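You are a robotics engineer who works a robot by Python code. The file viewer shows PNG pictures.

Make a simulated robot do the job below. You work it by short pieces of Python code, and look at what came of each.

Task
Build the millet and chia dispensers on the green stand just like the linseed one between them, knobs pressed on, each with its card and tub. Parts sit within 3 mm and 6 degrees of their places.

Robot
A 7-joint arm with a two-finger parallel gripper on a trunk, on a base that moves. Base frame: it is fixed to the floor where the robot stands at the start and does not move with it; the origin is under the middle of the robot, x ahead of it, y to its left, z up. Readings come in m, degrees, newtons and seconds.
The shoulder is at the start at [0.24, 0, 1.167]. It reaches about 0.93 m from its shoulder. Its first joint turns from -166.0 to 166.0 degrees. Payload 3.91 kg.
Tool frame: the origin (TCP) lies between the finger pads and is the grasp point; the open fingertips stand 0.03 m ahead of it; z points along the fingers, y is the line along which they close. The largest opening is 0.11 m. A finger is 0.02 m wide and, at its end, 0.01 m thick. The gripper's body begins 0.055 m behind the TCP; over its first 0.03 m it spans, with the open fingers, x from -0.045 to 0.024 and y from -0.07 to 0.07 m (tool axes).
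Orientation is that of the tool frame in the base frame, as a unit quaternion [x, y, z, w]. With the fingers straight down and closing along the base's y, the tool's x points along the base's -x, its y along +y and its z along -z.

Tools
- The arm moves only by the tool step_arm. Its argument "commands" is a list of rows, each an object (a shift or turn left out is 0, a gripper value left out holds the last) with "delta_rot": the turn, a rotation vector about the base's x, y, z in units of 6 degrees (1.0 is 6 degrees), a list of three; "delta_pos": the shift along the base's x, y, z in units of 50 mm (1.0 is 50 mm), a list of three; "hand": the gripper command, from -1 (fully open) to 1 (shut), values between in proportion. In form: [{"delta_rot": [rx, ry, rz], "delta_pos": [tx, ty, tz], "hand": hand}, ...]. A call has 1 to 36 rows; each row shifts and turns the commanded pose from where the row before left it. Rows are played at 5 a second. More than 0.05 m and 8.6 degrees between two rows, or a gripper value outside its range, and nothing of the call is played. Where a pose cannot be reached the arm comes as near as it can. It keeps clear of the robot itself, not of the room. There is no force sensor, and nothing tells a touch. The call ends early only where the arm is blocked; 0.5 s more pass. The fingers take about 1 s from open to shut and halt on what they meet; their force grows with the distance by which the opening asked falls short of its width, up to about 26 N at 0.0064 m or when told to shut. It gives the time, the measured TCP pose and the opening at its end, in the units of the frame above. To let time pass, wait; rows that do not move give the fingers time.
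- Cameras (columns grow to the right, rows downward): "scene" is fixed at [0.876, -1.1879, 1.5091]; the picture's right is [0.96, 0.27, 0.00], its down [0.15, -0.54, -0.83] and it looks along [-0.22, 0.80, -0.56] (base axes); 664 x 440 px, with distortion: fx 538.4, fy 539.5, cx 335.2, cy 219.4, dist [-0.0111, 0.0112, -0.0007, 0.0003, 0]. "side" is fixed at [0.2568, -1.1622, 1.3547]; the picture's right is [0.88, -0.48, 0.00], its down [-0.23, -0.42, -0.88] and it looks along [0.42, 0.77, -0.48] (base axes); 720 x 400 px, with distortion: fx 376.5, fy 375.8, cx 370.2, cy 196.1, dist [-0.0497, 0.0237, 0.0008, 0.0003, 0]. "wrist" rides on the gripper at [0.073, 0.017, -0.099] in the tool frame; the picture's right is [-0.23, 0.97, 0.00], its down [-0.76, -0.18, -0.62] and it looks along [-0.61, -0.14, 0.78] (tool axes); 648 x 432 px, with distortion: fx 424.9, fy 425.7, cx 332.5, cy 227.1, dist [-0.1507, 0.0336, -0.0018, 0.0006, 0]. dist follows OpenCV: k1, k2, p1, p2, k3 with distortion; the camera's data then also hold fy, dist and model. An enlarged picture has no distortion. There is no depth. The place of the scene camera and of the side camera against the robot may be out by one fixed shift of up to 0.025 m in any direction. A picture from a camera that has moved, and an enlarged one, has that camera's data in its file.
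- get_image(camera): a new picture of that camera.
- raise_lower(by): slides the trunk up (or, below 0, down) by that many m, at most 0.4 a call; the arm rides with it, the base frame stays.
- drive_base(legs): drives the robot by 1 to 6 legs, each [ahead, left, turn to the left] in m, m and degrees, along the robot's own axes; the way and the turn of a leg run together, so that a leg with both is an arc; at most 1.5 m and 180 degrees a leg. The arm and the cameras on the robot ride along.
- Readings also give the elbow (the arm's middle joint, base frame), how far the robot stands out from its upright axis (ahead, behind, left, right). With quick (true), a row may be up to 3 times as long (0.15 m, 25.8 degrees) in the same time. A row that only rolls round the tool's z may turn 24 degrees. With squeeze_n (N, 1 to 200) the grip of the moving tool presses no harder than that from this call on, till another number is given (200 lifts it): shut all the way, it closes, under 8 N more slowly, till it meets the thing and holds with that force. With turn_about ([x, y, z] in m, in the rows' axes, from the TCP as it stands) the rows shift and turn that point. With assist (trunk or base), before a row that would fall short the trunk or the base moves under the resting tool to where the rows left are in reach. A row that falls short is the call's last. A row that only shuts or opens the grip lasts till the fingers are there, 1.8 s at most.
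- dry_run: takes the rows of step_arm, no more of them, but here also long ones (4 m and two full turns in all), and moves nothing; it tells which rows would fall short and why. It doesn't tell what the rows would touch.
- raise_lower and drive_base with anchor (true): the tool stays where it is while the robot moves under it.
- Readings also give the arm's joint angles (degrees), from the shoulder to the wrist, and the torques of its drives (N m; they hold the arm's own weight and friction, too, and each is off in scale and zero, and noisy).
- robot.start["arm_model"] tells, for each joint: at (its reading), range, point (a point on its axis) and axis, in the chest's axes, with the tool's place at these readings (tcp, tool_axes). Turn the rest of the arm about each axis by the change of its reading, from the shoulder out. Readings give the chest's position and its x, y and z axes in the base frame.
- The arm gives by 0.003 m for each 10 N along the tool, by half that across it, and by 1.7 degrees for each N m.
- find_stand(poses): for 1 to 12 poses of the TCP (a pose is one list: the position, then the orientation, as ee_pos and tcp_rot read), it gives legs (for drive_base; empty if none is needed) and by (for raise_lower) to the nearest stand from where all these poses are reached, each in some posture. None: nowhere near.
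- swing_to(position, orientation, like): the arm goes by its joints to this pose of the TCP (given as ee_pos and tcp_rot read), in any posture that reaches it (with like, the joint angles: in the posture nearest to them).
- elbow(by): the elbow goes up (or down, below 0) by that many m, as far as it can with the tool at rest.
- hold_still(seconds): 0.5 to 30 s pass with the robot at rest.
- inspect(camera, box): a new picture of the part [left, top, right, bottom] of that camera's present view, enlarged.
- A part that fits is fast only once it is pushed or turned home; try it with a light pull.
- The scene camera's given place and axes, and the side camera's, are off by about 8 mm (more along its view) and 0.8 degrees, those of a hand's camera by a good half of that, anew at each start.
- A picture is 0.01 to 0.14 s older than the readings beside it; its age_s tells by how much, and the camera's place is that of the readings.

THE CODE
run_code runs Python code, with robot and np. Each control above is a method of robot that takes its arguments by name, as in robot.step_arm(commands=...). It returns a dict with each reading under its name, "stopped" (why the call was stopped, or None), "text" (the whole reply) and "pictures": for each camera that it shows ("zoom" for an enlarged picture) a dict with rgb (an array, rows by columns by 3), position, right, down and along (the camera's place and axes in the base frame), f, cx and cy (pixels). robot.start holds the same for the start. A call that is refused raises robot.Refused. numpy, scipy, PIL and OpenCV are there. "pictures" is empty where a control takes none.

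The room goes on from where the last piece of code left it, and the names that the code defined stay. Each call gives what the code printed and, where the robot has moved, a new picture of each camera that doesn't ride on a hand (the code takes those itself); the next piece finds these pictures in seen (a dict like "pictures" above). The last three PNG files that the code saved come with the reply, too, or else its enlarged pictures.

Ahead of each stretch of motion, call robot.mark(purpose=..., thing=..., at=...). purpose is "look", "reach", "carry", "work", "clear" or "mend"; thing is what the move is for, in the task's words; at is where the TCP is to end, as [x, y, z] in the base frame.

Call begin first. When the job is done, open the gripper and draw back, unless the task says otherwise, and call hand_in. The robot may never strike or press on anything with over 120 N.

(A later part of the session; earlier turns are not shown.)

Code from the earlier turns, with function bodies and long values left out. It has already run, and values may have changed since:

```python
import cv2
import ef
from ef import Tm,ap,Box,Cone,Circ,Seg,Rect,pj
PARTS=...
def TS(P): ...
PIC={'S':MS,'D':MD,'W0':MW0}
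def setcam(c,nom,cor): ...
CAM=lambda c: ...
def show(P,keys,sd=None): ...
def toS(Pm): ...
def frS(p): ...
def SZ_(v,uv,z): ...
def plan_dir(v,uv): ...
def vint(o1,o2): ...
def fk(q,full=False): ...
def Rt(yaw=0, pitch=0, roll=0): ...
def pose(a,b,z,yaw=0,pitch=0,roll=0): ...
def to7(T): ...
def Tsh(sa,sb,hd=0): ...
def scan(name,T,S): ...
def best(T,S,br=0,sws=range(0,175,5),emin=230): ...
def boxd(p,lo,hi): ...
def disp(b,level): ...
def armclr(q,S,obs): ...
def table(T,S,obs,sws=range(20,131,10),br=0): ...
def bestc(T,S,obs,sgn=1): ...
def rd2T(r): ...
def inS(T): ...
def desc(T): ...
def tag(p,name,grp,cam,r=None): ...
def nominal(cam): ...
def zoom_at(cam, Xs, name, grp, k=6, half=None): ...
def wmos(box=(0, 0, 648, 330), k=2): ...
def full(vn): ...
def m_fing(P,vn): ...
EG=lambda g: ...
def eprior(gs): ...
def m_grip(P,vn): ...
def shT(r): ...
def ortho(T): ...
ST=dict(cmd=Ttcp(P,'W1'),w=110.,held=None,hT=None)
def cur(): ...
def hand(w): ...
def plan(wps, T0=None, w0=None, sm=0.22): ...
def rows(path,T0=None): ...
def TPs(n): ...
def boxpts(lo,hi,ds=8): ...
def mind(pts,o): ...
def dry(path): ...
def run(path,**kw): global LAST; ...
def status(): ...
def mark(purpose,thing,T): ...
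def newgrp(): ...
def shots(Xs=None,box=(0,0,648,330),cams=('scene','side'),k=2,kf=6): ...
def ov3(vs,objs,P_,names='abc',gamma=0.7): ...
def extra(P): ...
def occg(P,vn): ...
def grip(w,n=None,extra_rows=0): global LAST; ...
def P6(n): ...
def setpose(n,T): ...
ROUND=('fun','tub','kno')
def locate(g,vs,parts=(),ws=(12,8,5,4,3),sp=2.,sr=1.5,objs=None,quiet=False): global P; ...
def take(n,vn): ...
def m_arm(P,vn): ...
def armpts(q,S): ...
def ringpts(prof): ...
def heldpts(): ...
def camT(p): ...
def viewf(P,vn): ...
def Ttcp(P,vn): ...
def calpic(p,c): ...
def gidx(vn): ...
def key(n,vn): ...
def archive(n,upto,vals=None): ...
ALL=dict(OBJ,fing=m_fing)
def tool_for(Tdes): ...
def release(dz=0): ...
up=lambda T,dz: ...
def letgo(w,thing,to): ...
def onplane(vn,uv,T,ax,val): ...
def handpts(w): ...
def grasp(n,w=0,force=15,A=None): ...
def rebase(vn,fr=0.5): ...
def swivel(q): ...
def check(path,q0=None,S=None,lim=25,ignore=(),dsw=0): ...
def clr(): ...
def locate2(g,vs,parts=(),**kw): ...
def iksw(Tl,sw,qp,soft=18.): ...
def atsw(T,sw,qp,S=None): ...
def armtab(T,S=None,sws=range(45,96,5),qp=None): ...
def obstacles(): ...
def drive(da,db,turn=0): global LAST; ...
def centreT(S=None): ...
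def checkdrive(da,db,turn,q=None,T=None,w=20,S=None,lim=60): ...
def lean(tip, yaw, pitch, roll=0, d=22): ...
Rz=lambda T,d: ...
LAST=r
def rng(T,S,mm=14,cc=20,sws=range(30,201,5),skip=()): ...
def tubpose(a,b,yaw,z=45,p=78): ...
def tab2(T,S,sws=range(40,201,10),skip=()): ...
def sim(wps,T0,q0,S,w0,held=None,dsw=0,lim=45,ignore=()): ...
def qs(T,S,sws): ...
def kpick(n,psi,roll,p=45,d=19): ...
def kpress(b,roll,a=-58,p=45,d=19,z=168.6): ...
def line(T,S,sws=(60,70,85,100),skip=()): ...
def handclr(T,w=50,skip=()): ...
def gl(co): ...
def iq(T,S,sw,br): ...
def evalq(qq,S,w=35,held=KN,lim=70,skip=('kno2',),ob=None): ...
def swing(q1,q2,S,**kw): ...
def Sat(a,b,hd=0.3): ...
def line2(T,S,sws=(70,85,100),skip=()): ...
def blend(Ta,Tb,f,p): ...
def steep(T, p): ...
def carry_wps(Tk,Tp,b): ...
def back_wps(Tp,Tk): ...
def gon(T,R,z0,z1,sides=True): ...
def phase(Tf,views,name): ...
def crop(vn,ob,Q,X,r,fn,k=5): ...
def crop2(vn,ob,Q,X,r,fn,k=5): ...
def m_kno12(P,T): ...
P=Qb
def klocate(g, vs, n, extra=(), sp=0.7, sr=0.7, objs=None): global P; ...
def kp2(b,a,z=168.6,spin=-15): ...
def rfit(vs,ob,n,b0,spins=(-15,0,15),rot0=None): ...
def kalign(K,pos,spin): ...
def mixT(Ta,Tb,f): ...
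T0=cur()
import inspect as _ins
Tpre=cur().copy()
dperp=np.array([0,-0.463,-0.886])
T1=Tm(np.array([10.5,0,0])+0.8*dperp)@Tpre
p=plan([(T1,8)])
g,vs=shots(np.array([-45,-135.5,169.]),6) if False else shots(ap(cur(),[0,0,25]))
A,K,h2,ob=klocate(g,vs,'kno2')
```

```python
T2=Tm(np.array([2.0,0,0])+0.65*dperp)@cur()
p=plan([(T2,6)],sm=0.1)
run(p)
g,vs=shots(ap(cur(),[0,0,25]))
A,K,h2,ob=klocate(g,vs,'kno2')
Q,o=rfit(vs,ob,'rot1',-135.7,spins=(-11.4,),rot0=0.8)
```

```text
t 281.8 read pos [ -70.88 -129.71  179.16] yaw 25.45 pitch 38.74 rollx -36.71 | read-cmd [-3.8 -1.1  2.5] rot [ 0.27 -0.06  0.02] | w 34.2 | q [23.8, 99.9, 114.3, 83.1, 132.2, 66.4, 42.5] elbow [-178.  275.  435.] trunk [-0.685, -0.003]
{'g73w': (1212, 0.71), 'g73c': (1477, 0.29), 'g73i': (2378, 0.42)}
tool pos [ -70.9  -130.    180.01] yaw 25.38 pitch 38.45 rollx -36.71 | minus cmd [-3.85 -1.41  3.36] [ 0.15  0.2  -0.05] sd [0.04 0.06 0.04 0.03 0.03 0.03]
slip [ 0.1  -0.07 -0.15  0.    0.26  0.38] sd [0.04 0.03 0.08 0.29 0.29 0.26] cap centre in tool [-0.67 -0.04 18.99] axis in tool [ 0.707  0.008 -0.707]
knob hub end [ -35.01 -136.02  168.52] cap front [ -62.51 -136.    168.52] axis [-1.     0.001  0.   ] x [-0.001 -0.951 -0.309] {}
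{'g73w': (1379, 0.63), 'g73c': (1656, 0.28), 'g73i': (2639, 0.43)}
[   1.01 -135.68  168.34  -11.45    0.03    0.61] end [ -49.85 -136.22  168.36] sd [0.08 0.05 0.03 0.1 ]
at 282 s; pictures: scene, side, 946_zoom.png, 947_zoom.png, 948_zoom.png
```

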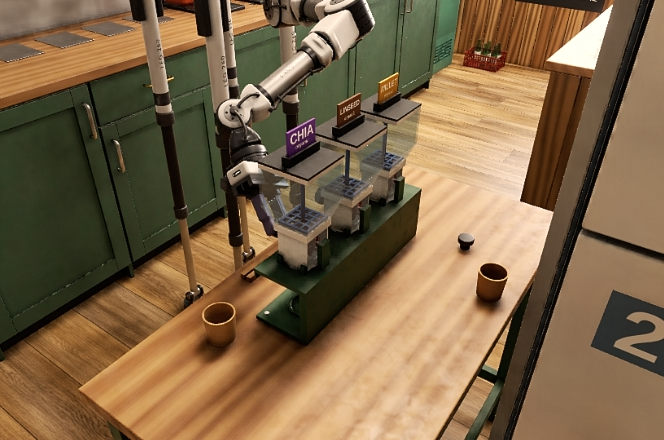

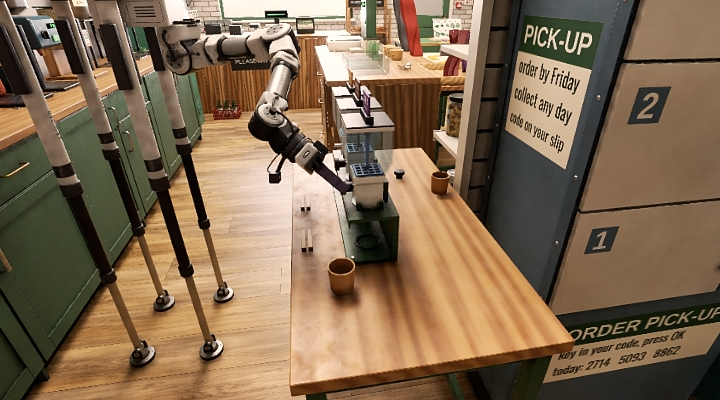

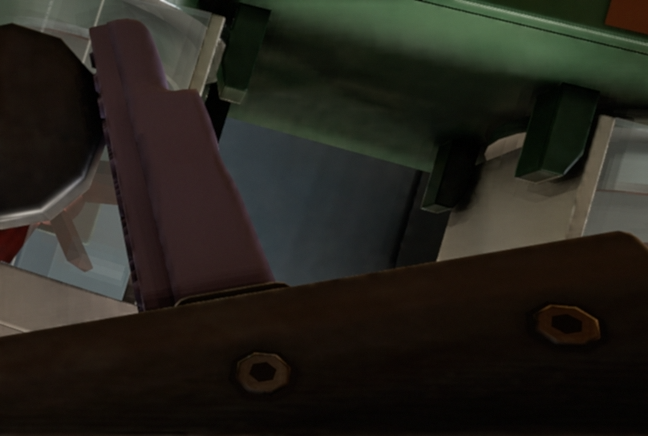

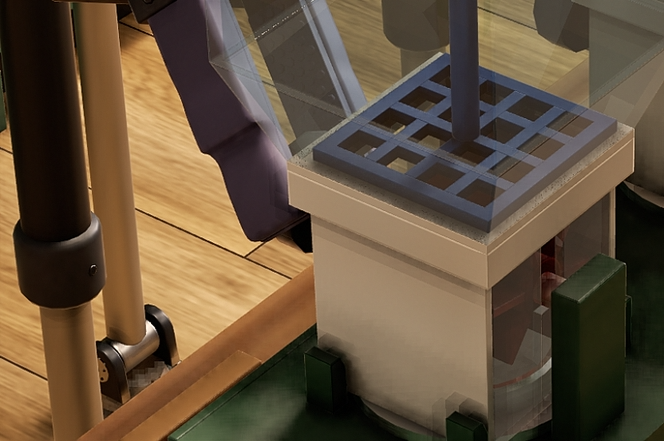

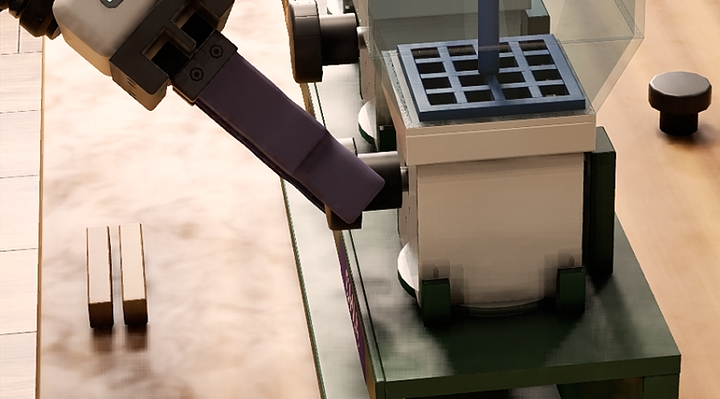

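```python
T3=Tm((4.5,0,0))@Tpre
p=plan([(T3,8)],sm=0.15)
mark('work','chia knob',T3)
run(p)
g,vs=shots(ap(cur(),[0,0,25]))
A,K,h2,ob=klocate(g,vs,'kno2',extra=['hou1.a','hou1.b'] if abs(P['hou1.b']+135)<20 else ['hou2.a','hou2.b'])
Q,o=rfit(vs,ob,'rot1',-135.7,spins=(-11.4,),rot0=0.)
Q,o=rfit(vs,ob,'rot1',-135.7,spins=(-11.4,),rot0=-1.5)
```

```text
t 283.7 read pos [ -74.28 -130.57  178.96] yaw 25.32 pitch 38.65 rollx -36.78 | read-cmd [ 0.8 -2.6  1. ] rot [ 0.19 -0.01 -0.15] | w 34.2 | q [23.8, 100.1, 114.3, 83.8, 132.5, 66.8, 42.1] elbow [-179.  274.  436.] trunk [-0.685, -0.003]
{'g74w': (1322, 0.68), 'g74c': (1426, 0.37), 'g74i': (2375, 0.39)}
tool pos [ -74.19 -129.38  179.84] yaw 25.30 pitch 38.62 rollx -36.78 | minus cmd [ 0.87 -1.46  1.91] [ 0.17  0.02 -0.17] sd [0.04 0.06 0.04 0.03 0.03 0.03]
slip [ 0.1  -0.06 -0.16 -0.02  0.32  0.43] sd [0.04 0.03 0.08 0.29 0.29 0.27] cap centre in tool [-0.69 -0.04 19.  ] axis in tool [ 0.708  0.007 -0.707]
knob hub end [ -38.26 -135.45  168.47] cap front [ -65.76 -135.41  168.39] axis [-1.     0.002 -0.003] x [-0.001 -0.951 -0.309] {'hou1.a': np.float64(-0.49), 'hou1.b': np.float64(-135.92)}
{'g74w': (1495, 0.65), 'g74c': (1578, 0.37), 'g74i': (2612, 0.39)}
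[   0.   -135.37  168.4   -11.27   -0.05    0.42] end [ -50.86 -135.74  168.35] sd [0.09 0.05 0.03 0.1 ]
{'g74w': (1435, 0.69), 'g74c': (1603, 0.36), 'g74i': (2610, 0.39)}
[  -1.38 -135.75  168.97  -13.26   -0.15    0.41] end [ -52.24 -136.12  168.84] sd [0.1  0.04 0.04 0.1 ]
at 284 s; pictures: scene, side, 956_zoom.png, 957_zoom.png, 958_zoom.png
```

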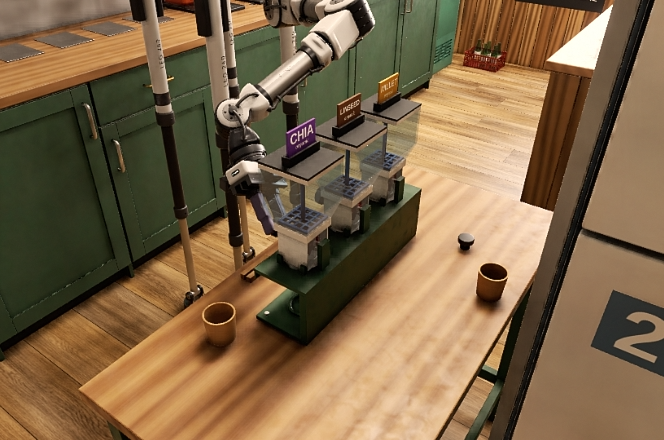

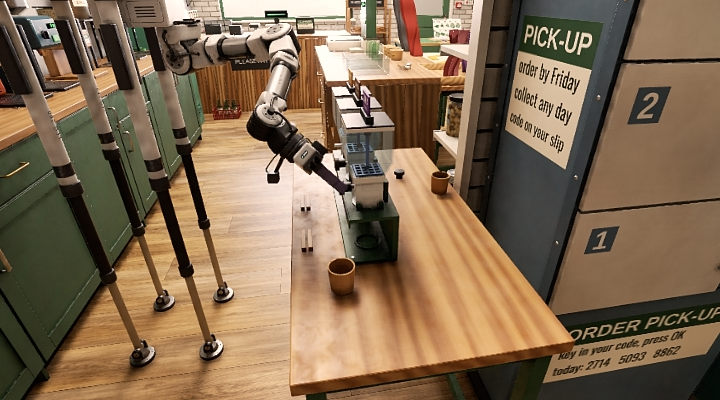

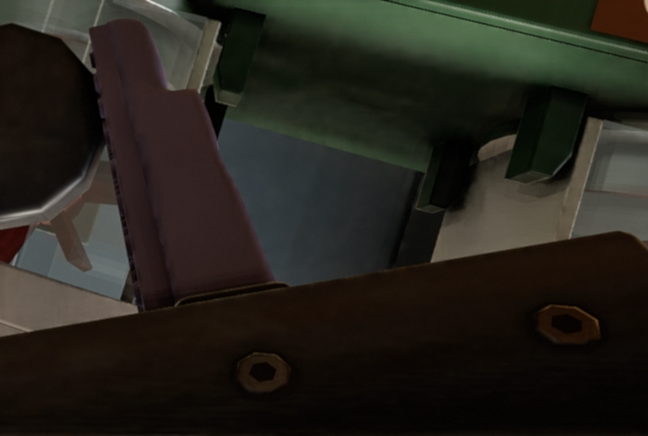

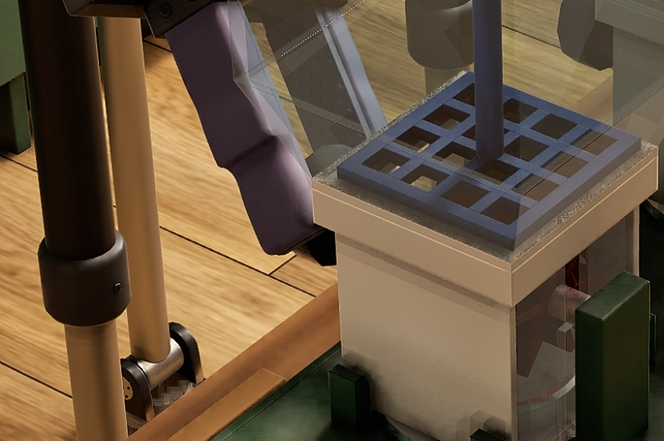

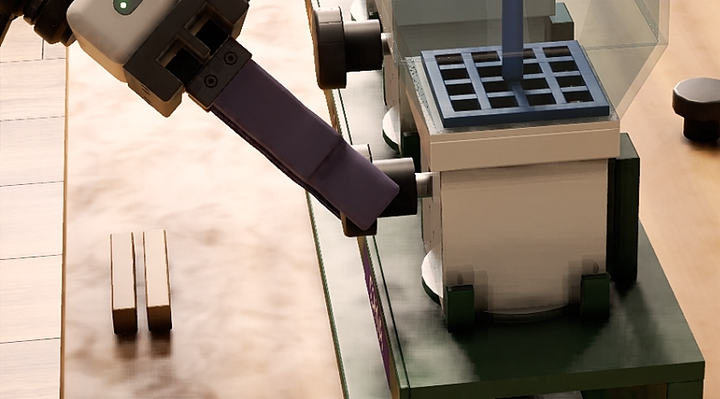

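```python
from PIL import Image
def rawcrop(vn,X,r,k=4,gamma=0.6):
    v=viewf(P,vn);u=ef.pj(v,np.array([ap(TS(P),X)]))[0]
    M=np.array([[1/k,0,u[0]-r],[0,1/k,u[1]-r]])
    im=cv2.warpAffine(v['rgb'],M,(2*r*k,2*r*k),flags=cv2.INTER_CUBIC|cv2.WARP_INVERSE_MAP)
    return (255*(im/255.)**gamma).astype(np.uint8)
print([k for k in PIC if k[:3] in('g69','g70','g71','g72','g73','g74')])
ims=[rawcrop(v,[33,-135.6,168.5],45,4) for v in('g71c','g73c','g74c')]
ims2=[rawcrop(v,[-33,-135.6,168.5],45,4) for v in('g71i','g73i','g74i')]
Image.fromarray(np.vstack([np.hstack(ims),np.hstack(ims2)])).save('a.png')
ims=[rawcrop(v,[-20,-135.6,168.5],180,1) for v in('g71w','g73w','g74w')]
Image.fromarray(np.hstack(ims)).save('b.png')
```

```text
['g69c', 'g70w', 'g70c', 'g70i', 'g71w', 'g71c', 'g71i', 'g72w', 'g72c', 'g72i', 'g73w', 'g73c', 'g73i', 'g74w', 'g74c', 'g74i']
at 284 s; pictures: a.png, b.png
```

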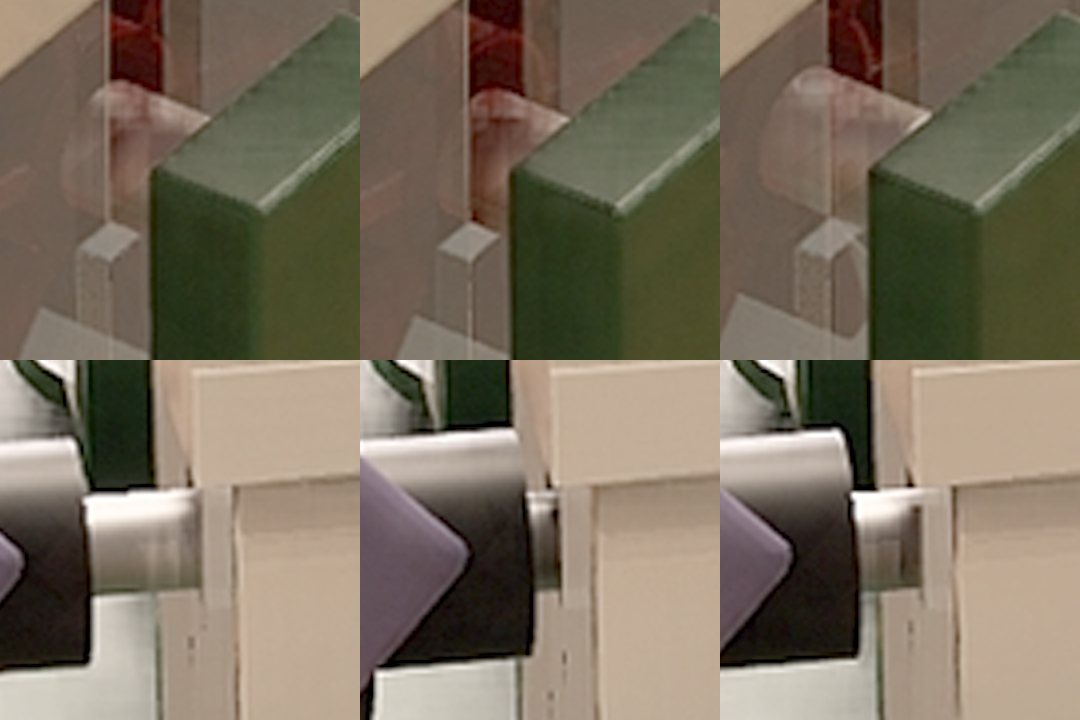

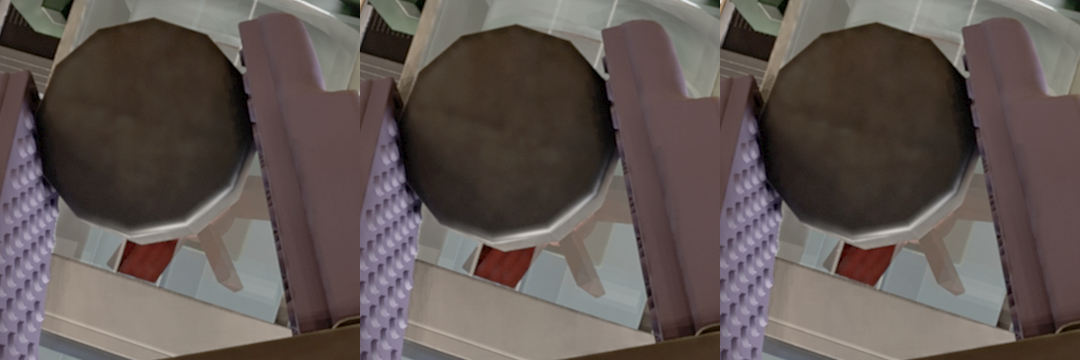

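```python
Q,o=rfit(vs,ob,'rot1',-135.5,spins=(-11.4,),rot0=-2.2)
def rollabout(T,c,ang): return Tm(c)@Tm(rx=ang)@Tm(-np.array(c))@T
off=A[:3,3]-cur()[:3,3]
c=np.array([0,-135.5,168.45])-np.array([0,off[1],off[2]])
wps=[(Tm((2.3*f,0,0))@rollabout(cur(),c,11.5*f),30) for f in(1/3,2/3,1)]
p=plan(wps,sm=0.15);check(p,lim=10);print(desc(p[-1][0]))
```

```text
{'g74w': (1432, 0.69), 'g74c': (1602, 0.36), 'g74i': (2626, 0.39)}
[  -1.67 -135.77  168.96  -13.21   -0.21    0.47] end [ -52.53 -136.19  168.77] sd [0.07 0.04 0.04 0.1 ]
rows 9 | near: held-rot1 1@8, held-hou1 5@8, fing-rot1 9@0 | q_end [ 28. 100. 114.  77. 125.  72.  55.] sw 65..65 end 65 margins [136.  24.  33.  63.  31.  43. 117.] 
pos [ -72.75 -130.32  178.93] yaw 16.35 pitch 42.70 rollx -22.83
at 284 s; pictures: none, as the robot has not moved
```

```python
mark('work','chia knob',p[-1][0])
run(p)
g,vs=shots(ap(cur(),[0,0,25]))
A,K,h2,ob=klocate(g,vs,'kno2',extra=['hou1.a','hou1.b'])
Q,o=rfit(vs,ob,'rot1',-135.5,spins=(-11,0),rot0=0.)
ims=[rawcrop(v,[33,-135.6,168.5],45,4) for v in('g71c','g74c',vs[1])]
ims2=[rawcrop(v,[-20,-135.6,168.5],180,1) for v in('g71w','g74w',vs[0])]
Image.fromarray(np.vstack([np.hstack(ims),np.hstack(ims2)])).save('a.png')
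```

```text
t 286.7 read pos [ -71.6  -130.38  180.16] yaw 16.52 pitch 42.89 rollx -23.09 | read-cmd [ 1.2 -0.1  1.2] rot [-0.13 -0.23 -0.01] | w 34.2 | q [28.1, 100.7, 115.3, 77.4, 123.9, 71.2, 54.5] elbow [-195.  250.  444.] trunk [-0.685, -0.003]
{'g75w': (1118, 0.63), 'g75c': (1407, 0.73), 'g75i': (2330, 0.51)}
tool pos [ -71.8  -130.73  180.85] yaw 16.59 pitch 42.66 rollx -23.09 | minus cmd [ 0.95 -0.42  1.92] [-0.19 -0.01  0.07] sd [0.04 0.06 0.04 0.03 0.04 0.03]
slip [ 0.03 -0.03  0.11  0.2   0.22 -0.06] sd [0.04 0.03 0.08 0.31 0.28 0.25] cap centre in tool [-0.54 -0.01 18.75] axis in tool [ 0.709  0.011 -0.705]
knob hub end [ -36.11 -134.38  168.67] cap front [ -63.61 -134.33  168.5 ] axis [-1.     0.002 -0.006] x [ 0.002 -0.869 -0.494] {'hou1.a': np.float64(-0.23), 'hou1.b': np.float64(-134.65)}
{'g75w': (1285, 0.61), 'g75c': (1571, 0.71), 'g75i': (2549, 0.51)}
[  -0.13 -135.    169.88  -12.46   -0.89   -0.92] end [ -50.97 -134.19  169.09] sd [0.11 0.08 0.07 0.18]
{'g75w': (1410, 0.59), 'g75c': (1568, 0.71), 'g75i': (2559, 0.52)}
[   0.51 -136.1   168.59    3.14    0.06    0.03] end [ -50.35 -136.13  168.64] sd [0.09 0.05 0.04 0.1 ]
at 287 s; pictures: scene, side, a.png
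```

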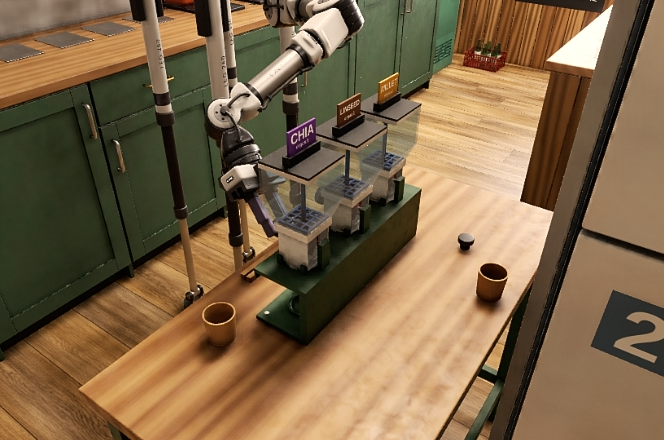

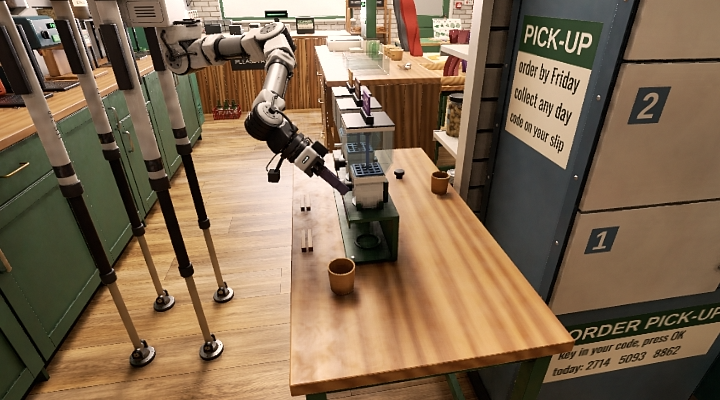

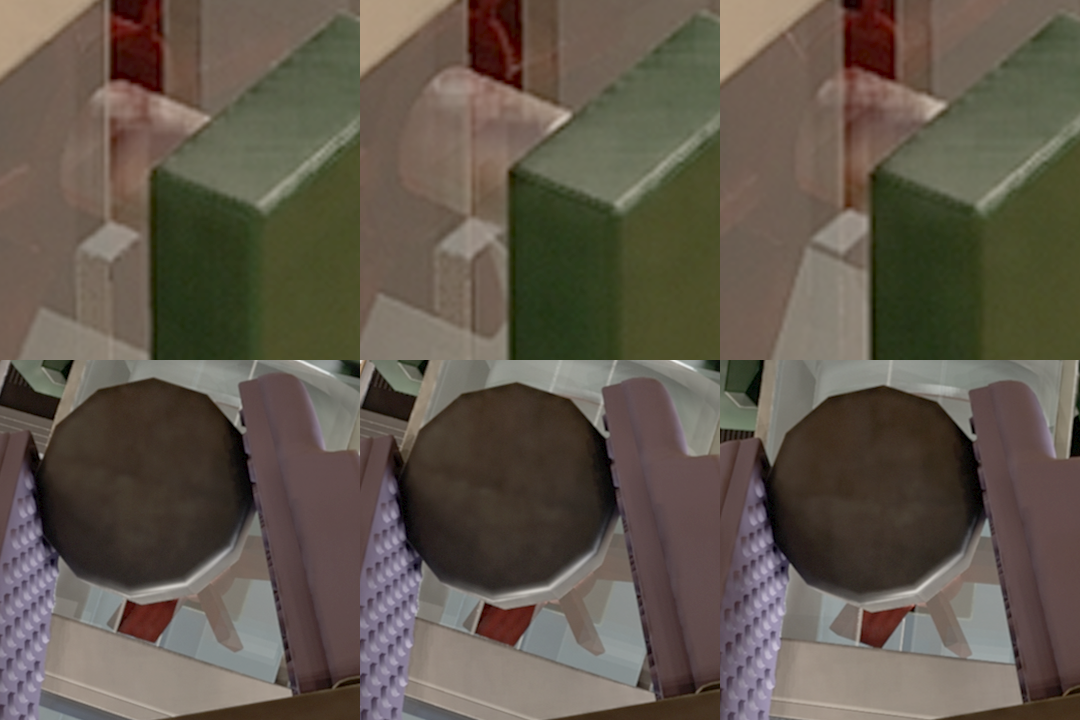

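```python
print(list(PARTS.keys()));print(list(ALL.keys()))
Kchia=K.copy()
Tback=Tm((-25,0,5))@cur()
letgo(48,'chia knob',Tback)
setpose('kno2',Kchia)
setpose('rot1',Tm((0,-134.6,168.6))@Tm((0,0,-P['rz'])))
g,vs=shots(np.array([0,-135,200.]),kf=4)
print({n:np.round([P[n+'.a'],P[n+'.b'],P[n+'.z']],1).tolist() for n in PARTS})
```

```text
['fun1', 'fun2', 'hou1', 'hou2', 'hop1', 'hop2', 'gra1', 'gra2', 'lid1', 'lid2', 'tub1', 'tub2', 'kno1', 'kno2', 'rot1', 'rot2', 'carM', 'carC']
['stand', 'lin', 'fun1', 'fun2', 'hou1', 'hou2', 'hop1', 'hop2', 'gra1', 'gra2', 'lid1', 'lid2', 'tub1', 'tub2', 'kno1', 'kno2', 'rot1', 'rot2', 'carM', 'carC', 'fing']
t 287.4 read pos [ -71.31 -130.28  180.16] yaw 15.88 pitch 42.82 rollx -22.45 | read-cmd [1.4 0.  1.2] rot [ 0.29 -0.03 -0.21] | w 48.3 | q [28.2, 100.7, 115.2, 77.1, 123.3, 71.3, 55.1] elbow [-195.  250.  444.] trunk [-0.685, -0.003]
{'fun1': [0.0, -135.0, 90.1], 'fun2': [-0.5, 135.1, 90.0], 'hou1': [-0.2, -134.6, 129.1], 'hou2': [-0.1, 135.1, 128.8], 'hop1': [-0.8, -135.7, 191.9], 'hop2': [-0.0, 135.2, 191.9], 'gra1': [0.2, -135.1, 206.7], 'gra2': [-0.0, 135.2, 206.7], 'lid1': [-1.0, -134.6, 313.6], 'lid2': [-0.3, 136.1, 313.7], 'tub1': [-79.4, -279.2, 0.0], 'tub2': [273.2, 113.3, 0.0], 'kno1': [171.1, 230.7, 0.0], 'kno2': [-36.1, -134.4, 168.7], 'rot1': [0.0, -134.6, 147.1], 'rot2': [-0.2, 139.1, 147.5], 'carM': [-0.3, 135.3, 325.6], 'carC': [-1.3, -133.9, 325.6]}
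at 287 s; pictures: scene, side, 976_zoom.png, 977_zoom.png, 978_zoom.png
```

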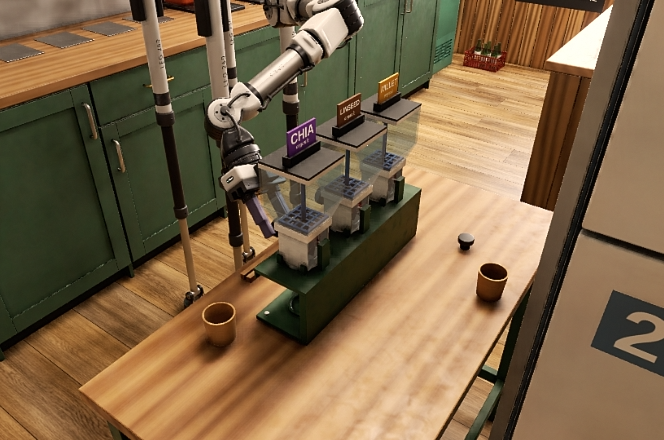

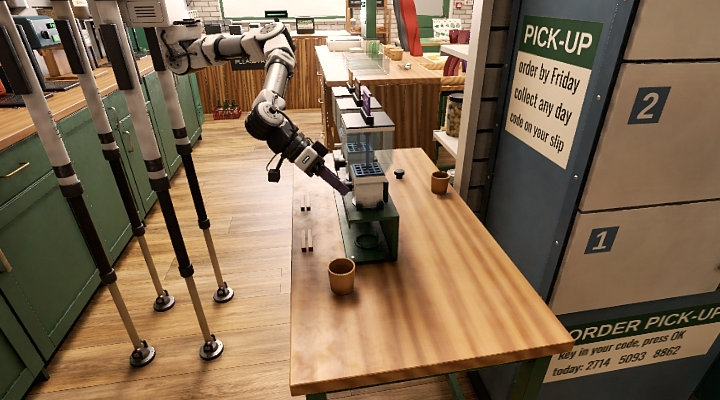

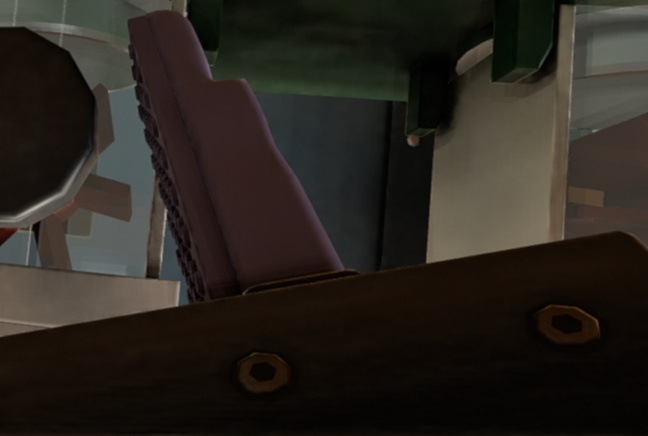

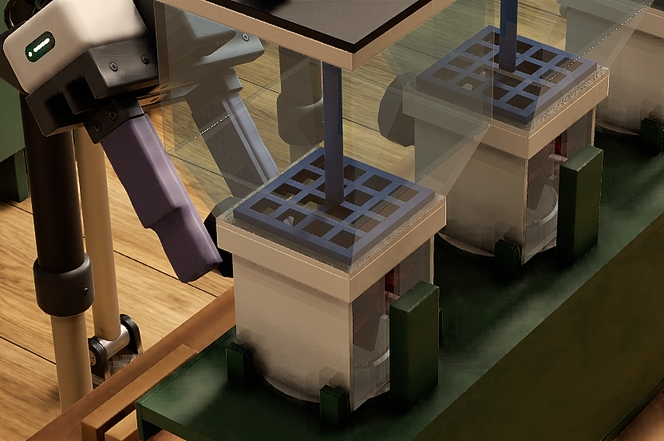

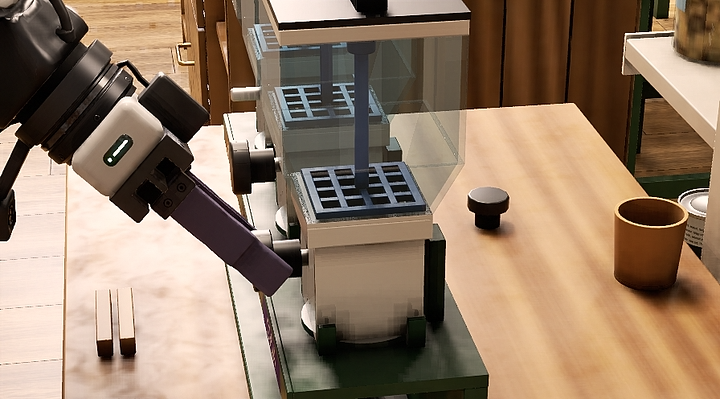

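```python
KN={}
def addknob(n,K,tagn):
    # a knob on its axle gets its own, well-conditioned parameters
    sp=np.degrees(np.arctan2(-K[1,0],K[2,0]));sp=(sp+15)%30-15
    P.update({tagn+'a':K[0,3],tagn+'b':K[1,3],tagn+'z':K[2,3],tagn+'s':sp,tagn+'p':0.,tagn+'y':0.})
    KN[n]=tagn
    ALL[n]=lambda Q,vn,t=tagn:m_kno12(Q,TS(Q)@Tm((Q[t+'a'],Q[t+'b'],Q[t+'z']),0,Q[t+'p'],Q[t+'y'])@Tm(rx=Q[t+'s'])@Tm(ry=-90))
addknob('kno2',Kchia,'kC')
zoom_at('scene',np.array([0,-135,300.]),g+'c2',g,5);zoom_at('side',np.array([0,-135,300.]),g+'i2',g,5)
def stackfit(g,vs,parts,kn=None):
    global P
    fr=EG(g)+[k for n in parts for k in P6(n) if not(k.endswith('.t') and PARTS[n][0] in ROUND)]
    pr_={k:(P[k],1.5 if k[-2:] in('.a','.b','.z') else 1.0) for k in fr};pr_.update({k:(0,1.5 if i<3 else 0.3) for i,k in enumerate(EG(g))})
    for t in (kn or []):
        ks=[t+c for c in 'abzspy'];fr+=ks;pr_.update({k:(P[k],1.5 if k[-1] in 'abz' else 3 if k[-1]=='s' else .5) for k in ks})
    P,sd=ef.fit(P,fr,ALL,viewf,vs,ws=(8,6,4,3,3),ds=1.5,occ=occg,prior=pr_)
    for n in parts: show(P,P6(n),sd)
    for t in (kn or []): print(t,np.round([P[t+c] for c in 'abzspy'],2),np.round([sd[t+c] for c in 'abzspy'],2))
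stackfit(g,vs+[g+'c2',g+'i2'],['hou1','hop1','gra1','lid1','carC'],['kC'])
Tk=kpick('kno1',-60.5,180);Tk=Tm((1,0.5,-2))@Tk
print(desc(Tk))
wps=back_wps(cur(),Tk)
p=plan(wps)
for d in(-15,0,20): check(p,dsw=d,lim=30)
```

```text
{'g76w': (1139, 0.77), 'g76c': (2701, 0.28), 'g76i': (3831, 0.3), 'g76c2': (2122, 0.21), 'g76i2': (3577, 0.21)}
hou1.a=-0.49(0.11), hou1.b=-134.65(0.06), hou1.z=128.87(0.10), hou1.rx=0.06(0.08), hou1.ry=0.20(0.16), hou1.t=0.47(0.07)
hop1.a=-0.77(0.05), hop1.b=-134.57(0.09), hop1.z=191.75(0.03), hop1.rx=-0.13(0.03), hop1.ry=0.08(0.02), hop1.t=0.50(0.06)
gra1.a=0.55(0.04), gra1.b=-134.28(0.07), gra1.z=206.79(0.05), gra1.rx=-0.12(0.07), gra1.ry=-0.03(0.05), gra1.t=0.39(0.12)
lid1.a=-0.61(0.03), lid1.b=-133.85(0.07), lid1.z=313.68(0.03), lid1.rx=-0.00(0.04), lid1.ry=-0.00(0.04), lid1.t=-179.52(0.05)
carC.a=-0.86(0.15), carC.b=-133.14(0.20), carC.z=325.58(0.13), carC.rx=0.03(0.27), carC.ry=0.06(0.19), carC.t=0.27(0.10)
kC [ -36.25 -135.19  168.58    5.27    0.29   -0.22] [0.1  0.15 0.12 0.35 0.3  0.34]
pos [165.48 242.88  33.44] yaw 119.50 pitch -45.00 rollx 0.00
rows 28 | near: fing-kno2 -5@2, fing-kno1 4@27, fing-table 5@27, fing-rot1 12@2, fing-hou1 14@0, fing-stand 18@0, fing-hop1 19@0, fing-pegs 19@0, fing-fun1 26@0 | q_end [-24.  87. 120.  70.  47.  20.  45.] sw 50..67 end 67 margins [118.  16.  20.  13.  47.  42. 122.] 
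rows 28 | near: fing-kno2 -5@2, fing-kno1 4@27, fing-table 5@27, fing-rot1 12@2, fing-hou1 14@0, fing-stand 18@0, fing-hop1 19@0, fing-pegs 19@0, fing-fun1 26@0 | q_end [-24.  87. 120.  70.  47.  20.  45.] sw 64..67 end 67 margins [118.  16.  27.  13.  40.  40. 117.] 
rows 28 | near: fing-kno2 -5@2, fing-kno1 4@27, fing-table 5@27, fing-rot1 12@2, fing-hou1 14@0, fing-stand 18@0, fing-hop1 19@0, fing-pegs 19@0, fing-fun1 26@0 | q_end [-28.  78. 107.  70.  72.  29.  33.] sw 84..84 end 84 margins [114.  32.  40.  13.  27.  28. 109.]
at 287 s; pictures: 980_zoom.png, 981_zoom.png
```

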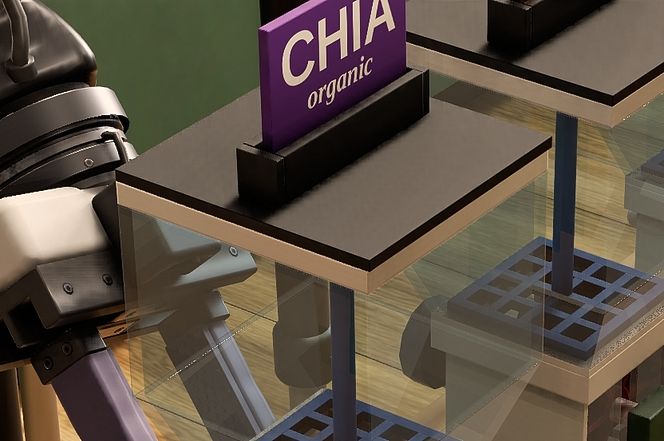

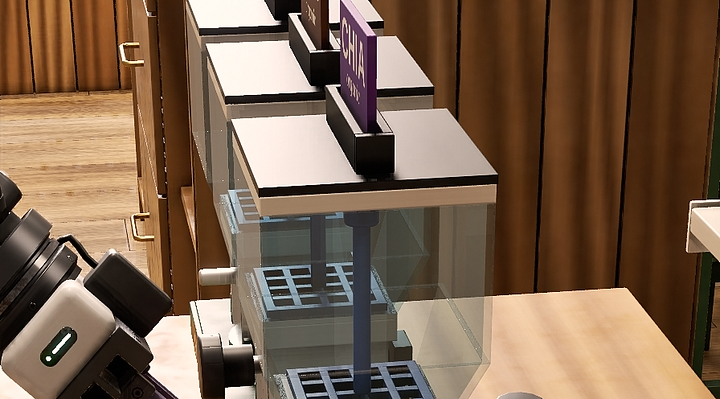

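```python
Q,o=rfit(vs,dict(ALL),'rot1',-135.,spins=(-4,0,4,8),rot0=-0.1)
crop2(vs[0],o,Q,[-26,-135,168.6],200,'a.png',k=2)
Image.fromarray(np.hstack([rawcrop(v,[-26,-135.,168.5],200,1) for v in('g75w','g76w')])).resize((1600,800),Image.BICUBIC).save('b.png')
```

```text
{'g76w': (1588, 0.74), 'g76c': (3539, 0.28), 'g76i': (4944, 0.31)}
[  -0.39 -135.69  169.17   -2.97   -0.11    0.09] end [ -51.25 -135.77  169.07] sd [0.14 0.04 0.06 0.17]
{'g76w': (1656, 0.78), 'g76c': (3553, 0.29), 'g76i': (4940, 0.31)}
[  -0.18 -135.36  169.61    0.69    0.08    0.07] end [ -51.03 -135.42  169.68] sd [0.15 0.04 0.06 0.14]
{'g76w': (1642, 0.74), 'g76c': (3555, 0.29), 'g76i': (4942, 0.31)}
[  -0.04 -135.6   169.89    1.98   -0.07    0.53] end [ -50.89 -136.07  169.82] sd [0.15 0.04 0.06 0.16]
{'g76w': (1727, 0.63), 'g76c': (3585, 0.28), 'g76i': (4953, 0.31)}
[  -0.1  -134.99  168.37   11.4    -0.05    0.27] end [ -50.96 -135.22  168.33] sd [0.1  0.03 0.03 0.09]
at 287 s; pictures: a.png, b.png
```

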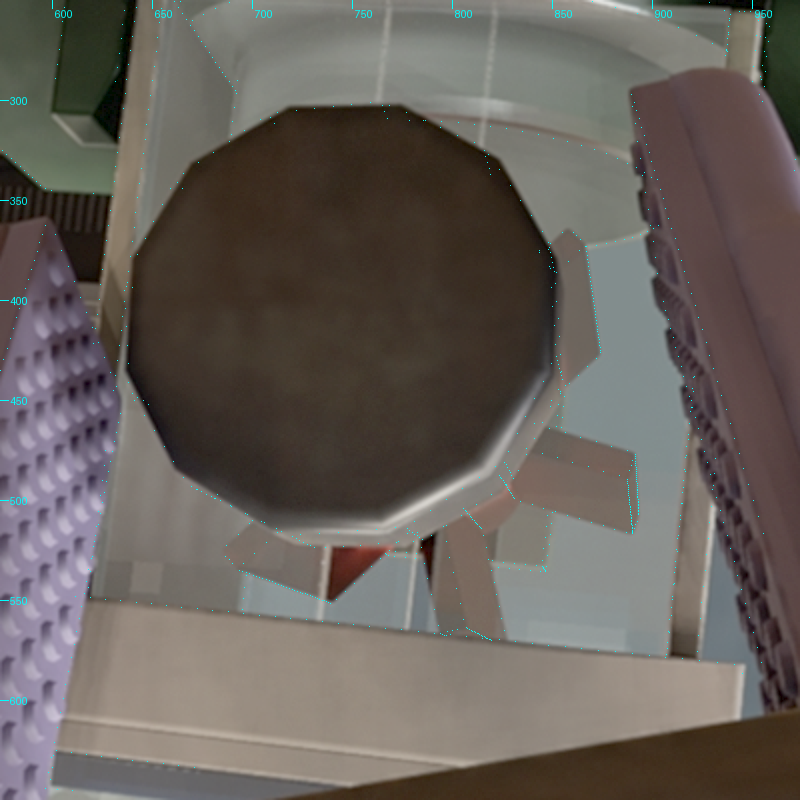

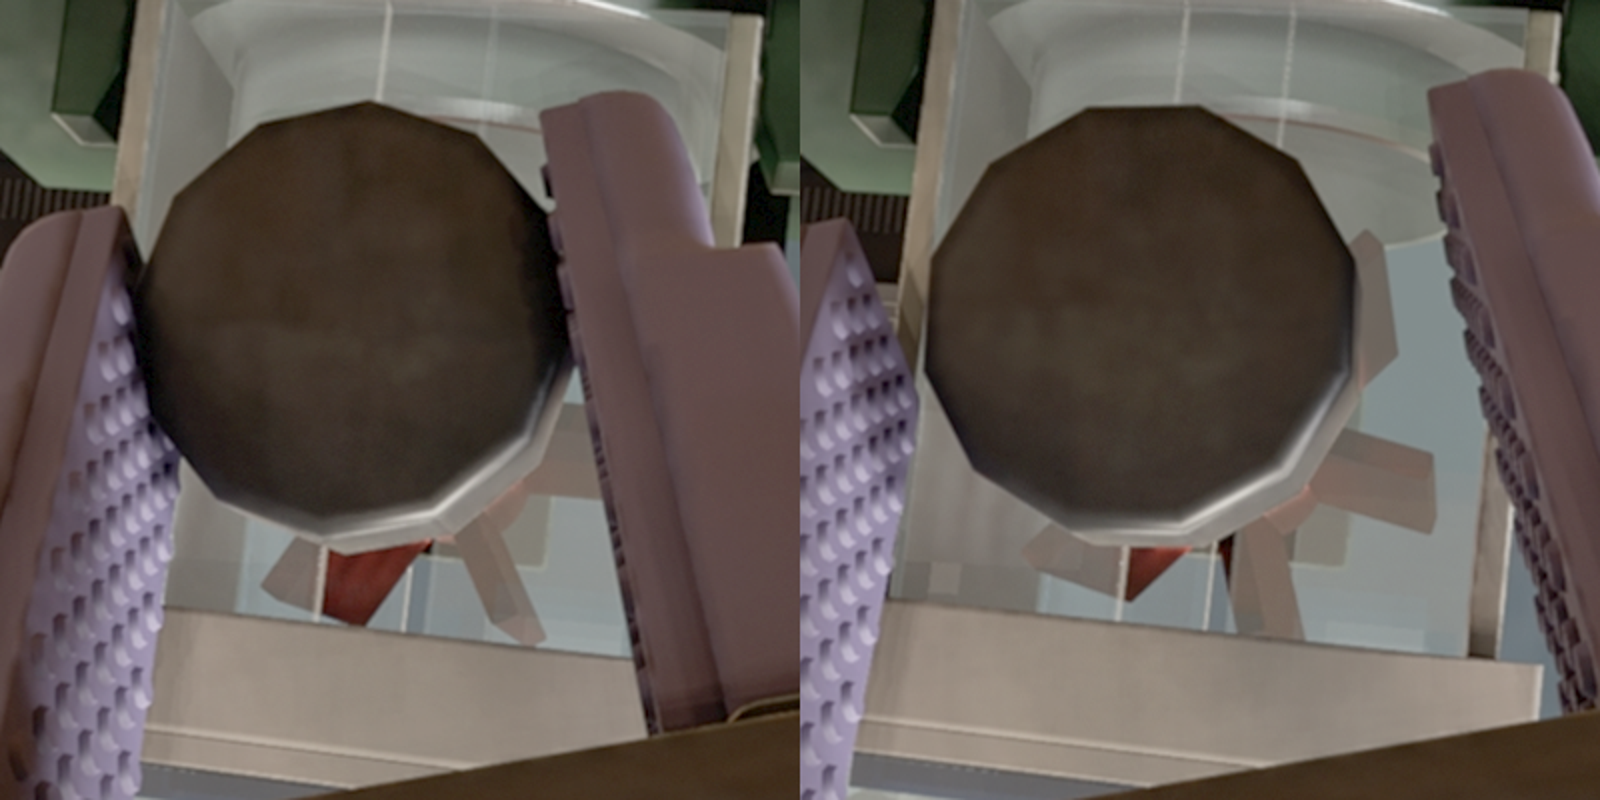

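```python
P.update(kCs=11.4)
setpose('rot1',Tm((-0.1,-135.0,168.4),rx=11.4)@Tm((0,0,-P['rz'])))
stackfit(g,vs+[g+'c2',g+'i2'],[],['kC'])
A=inS(Ttcp(P,vs[0]));off=A[:3,3]-cur()[:3,3];print(desc(A),np.round(off,2))
Kc=Tm((P['kCa'],P['kCb'],P['kCz']))@Tm(rx=P['kCs'])@Tm(ry=-90)
print('cap centre in tool',np.round(ap(np.linalg.inv(A)@Kc,[0,0,22]),2))
for ang in(41,-63):
    c=np.array([0,P['kCb'],P['kCz']])-np.array([0,off[1],off[2]])
    wps=[(rollabout(cur(),c,ang*f),60) for f in np.linspace(0.125,1,8)]
    p=plan(wps,sm=0.15);q=check(p,lim=30,ignore=('kno2','rot1'));print(desc(p[-1][0]));dry(p)
    sim(back_wps(p[-1][0],Tk),p[-1][0],q,inS(shT(LAST)),48,lim=30)
```

```text
{'g76w': (1295, 0.56), 'g76c': (2708, 0.28), 'g76i': (3844, 0.31), 'g76c2': (2122, 0.21), 'g76i2': (3577, 0.21)}
kC [ -36.33 -135.12  168.55   11.06    0.36   -0.49] [0.1  0.14 0.12 0.32 0.29 0.33]
pos [ -71.78 -130.38  180.64] yaw 15.91 pitch 42.71 rollx -22.41 [ 0.98 -0.07  1.72]
cap centre in tool [-0.35 -1.22 18.65]
rows 14 | near: fing-hou1 13@0, fing-hop1 14@13, fing-stand 15@13, fing-pegs 16@13, fing-fun1 21@13, fing-gra1 29@13, body-hop1 30@0 | q_end [ 51.  92. 117.  36. 114.  93. 102.] sw 64..64 end 64 margins [113.  23.  30.  34.  41.  22.  70.] 
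pos [ -72.75 -139.41  179.06] yaw -22.27 pitch 40.36 rollx 32.88
dry: every row is in reach
rows 30 | near: fing-kno2 -2@2, fing-kno1 4@29, fing-table 5@29, fing-rot1 12@2, fing-hou1 14@0, fing-hop1 15@0, fing-stand 15@0, fing-pegs 17@0, fing-fun1 22@0, fing-gra1 29@0 | q_end [-24.  87. 121.  70.  46.  20.  46.] sw 64..66 end 66 margins [113.  16.  26.  17.  50.  18.  71.] 
rows 19 | near: fing-fun1 2@17, fing-stand 5@15, fing-hop1 8@18, fing-hou1 13@3, fing-pegs 14@5, fing-gra1 16@18, body-hop1 30@9 | q_end [ 32. 113. 145.  94. 163.  55. -32.] sw 33..64 end 35 margins [132.  11.   2.  53.   1.  44. 118.] UNREACHED [13, 14, 15, 16, 17, 18]
pos [ -72.75 -122.13  168.11] yaw 44.72 pitch 7.10 rollx -82.32
dry: would fall short: row 15, 16 (row 15: joint 3, 5 at its end (1 is at the shoulder); short by 0.002 m and 3.0 degrees; another posture of the arm reaches the last pose; with assist the robot looks for a place from which the rows are in reach)
rows 29 | near: fing-kno2 -1@3, fing-fun1 2@0, fing-kno1 4@28, fing-table 5@28, fing-stand 6@0, fing-hop1 9@0, fing-hou1 14@0, fing-rot1 16@0, fing-gra1 17@0, fing-lin 24@7, fing-pegs 30@0 | q_end [-24.  87. 120.  70.  47.  20.  45.] sw 32..67 end 67 margins [118.   7.   2.  14.   1.  51. 120.] UNREACHED [0, 1, 2, 3, 4]
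at 287 s; pictures: scene, side
```

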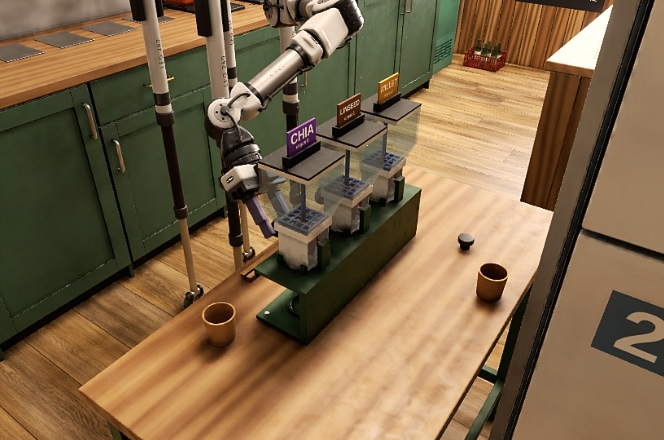

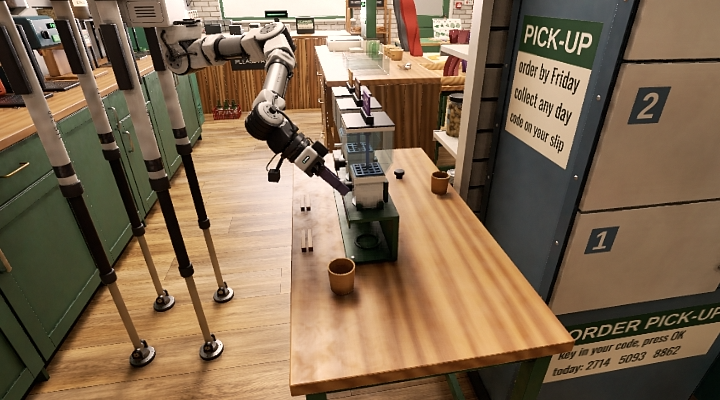

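```python
T0_=Tm((0,-1.6,0.3))@cur()
mark('reach','chia knob',T0_)
run(plan([(T0_,20,39)],sm=0.1))
grip(0,8)
ST['held']='kno2';ST['gw']=LAST['grip_width']*1000
g,vs=shots(ap(cur(),[0,0,25]))
stackfit(g,vs,['hou1'],['kC'])
A=inS(Ttcp(P,vs[0]));off=A[:3,3]-cur()[:3,3];print(desc(A),np.round(off,2))
Kc=Tm((P['kCa'],P['kCb'],P['kCz']),0,P['kCp'],P['kCy'])@Tm(rx=P['kCs'])@Tm(ry=-90);ST['hT']=np.linalg.inv(A)@Kc
print('cap centre in tool',np.round(ap(ST['hT'],[0,0,22]),2))
```

```text
t 288.6 read pos [ -70.78 -133.06  181.26] yaw 15.88 pitch 42.82 rollx -22.45 | read-cmd [ 2.  -1.1  2. ] rot [ 0.29 -0.03 -0.21] | w 39.3 | q [28.6, 100.6, 115.2, 76.5, 123.3, 71.3, 55.4] elbow [-196.  245.  438.] trunk [-0.685, -0.003]
t 289.6 read pos [ -70.78 -133.06  181.26] yaw 15.88 pitch 42.82 rollx -22.45 | read-cmd [ 2.  -1.1  2. ] rot [ 0.29 -0.03 -0.21] | w 34.8 | q [28.6, 100.6, 115.2, 76.5, 123.3, 71.3, 55.4] elbow [-196.  245.  438.] trunk [-0.685, -0.003]
{'g77w': (999, 0.69), 'g77c': (1196, 0.34), 'g77i': (1964, 0.35)}
hou1.a=-0.44(0.09), hou1.b=-134.67(0.05), hou1.z=129.06(0.09), hou1.rx=0.06(0.11), hou1.ry=0.17(0.13), hou1.t=0.59(0.07)
kC [ -35.65 -136.4   168.76    8.44   -0.     -0.21] [0.08 0.14 0.11 0.35 0.28 0.33]
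pos [ -71.29 -133.02  180.77] yaw 16.17 pitch 42.60 rollx -22.47 [ 1.47 -1.1   1.55]
cap centre in tool [-0.84  0.09 18.45]
at 290 s; pictures: scene, side, 992_zoom.png, 993_zoom.png, 994_zoom.png
```

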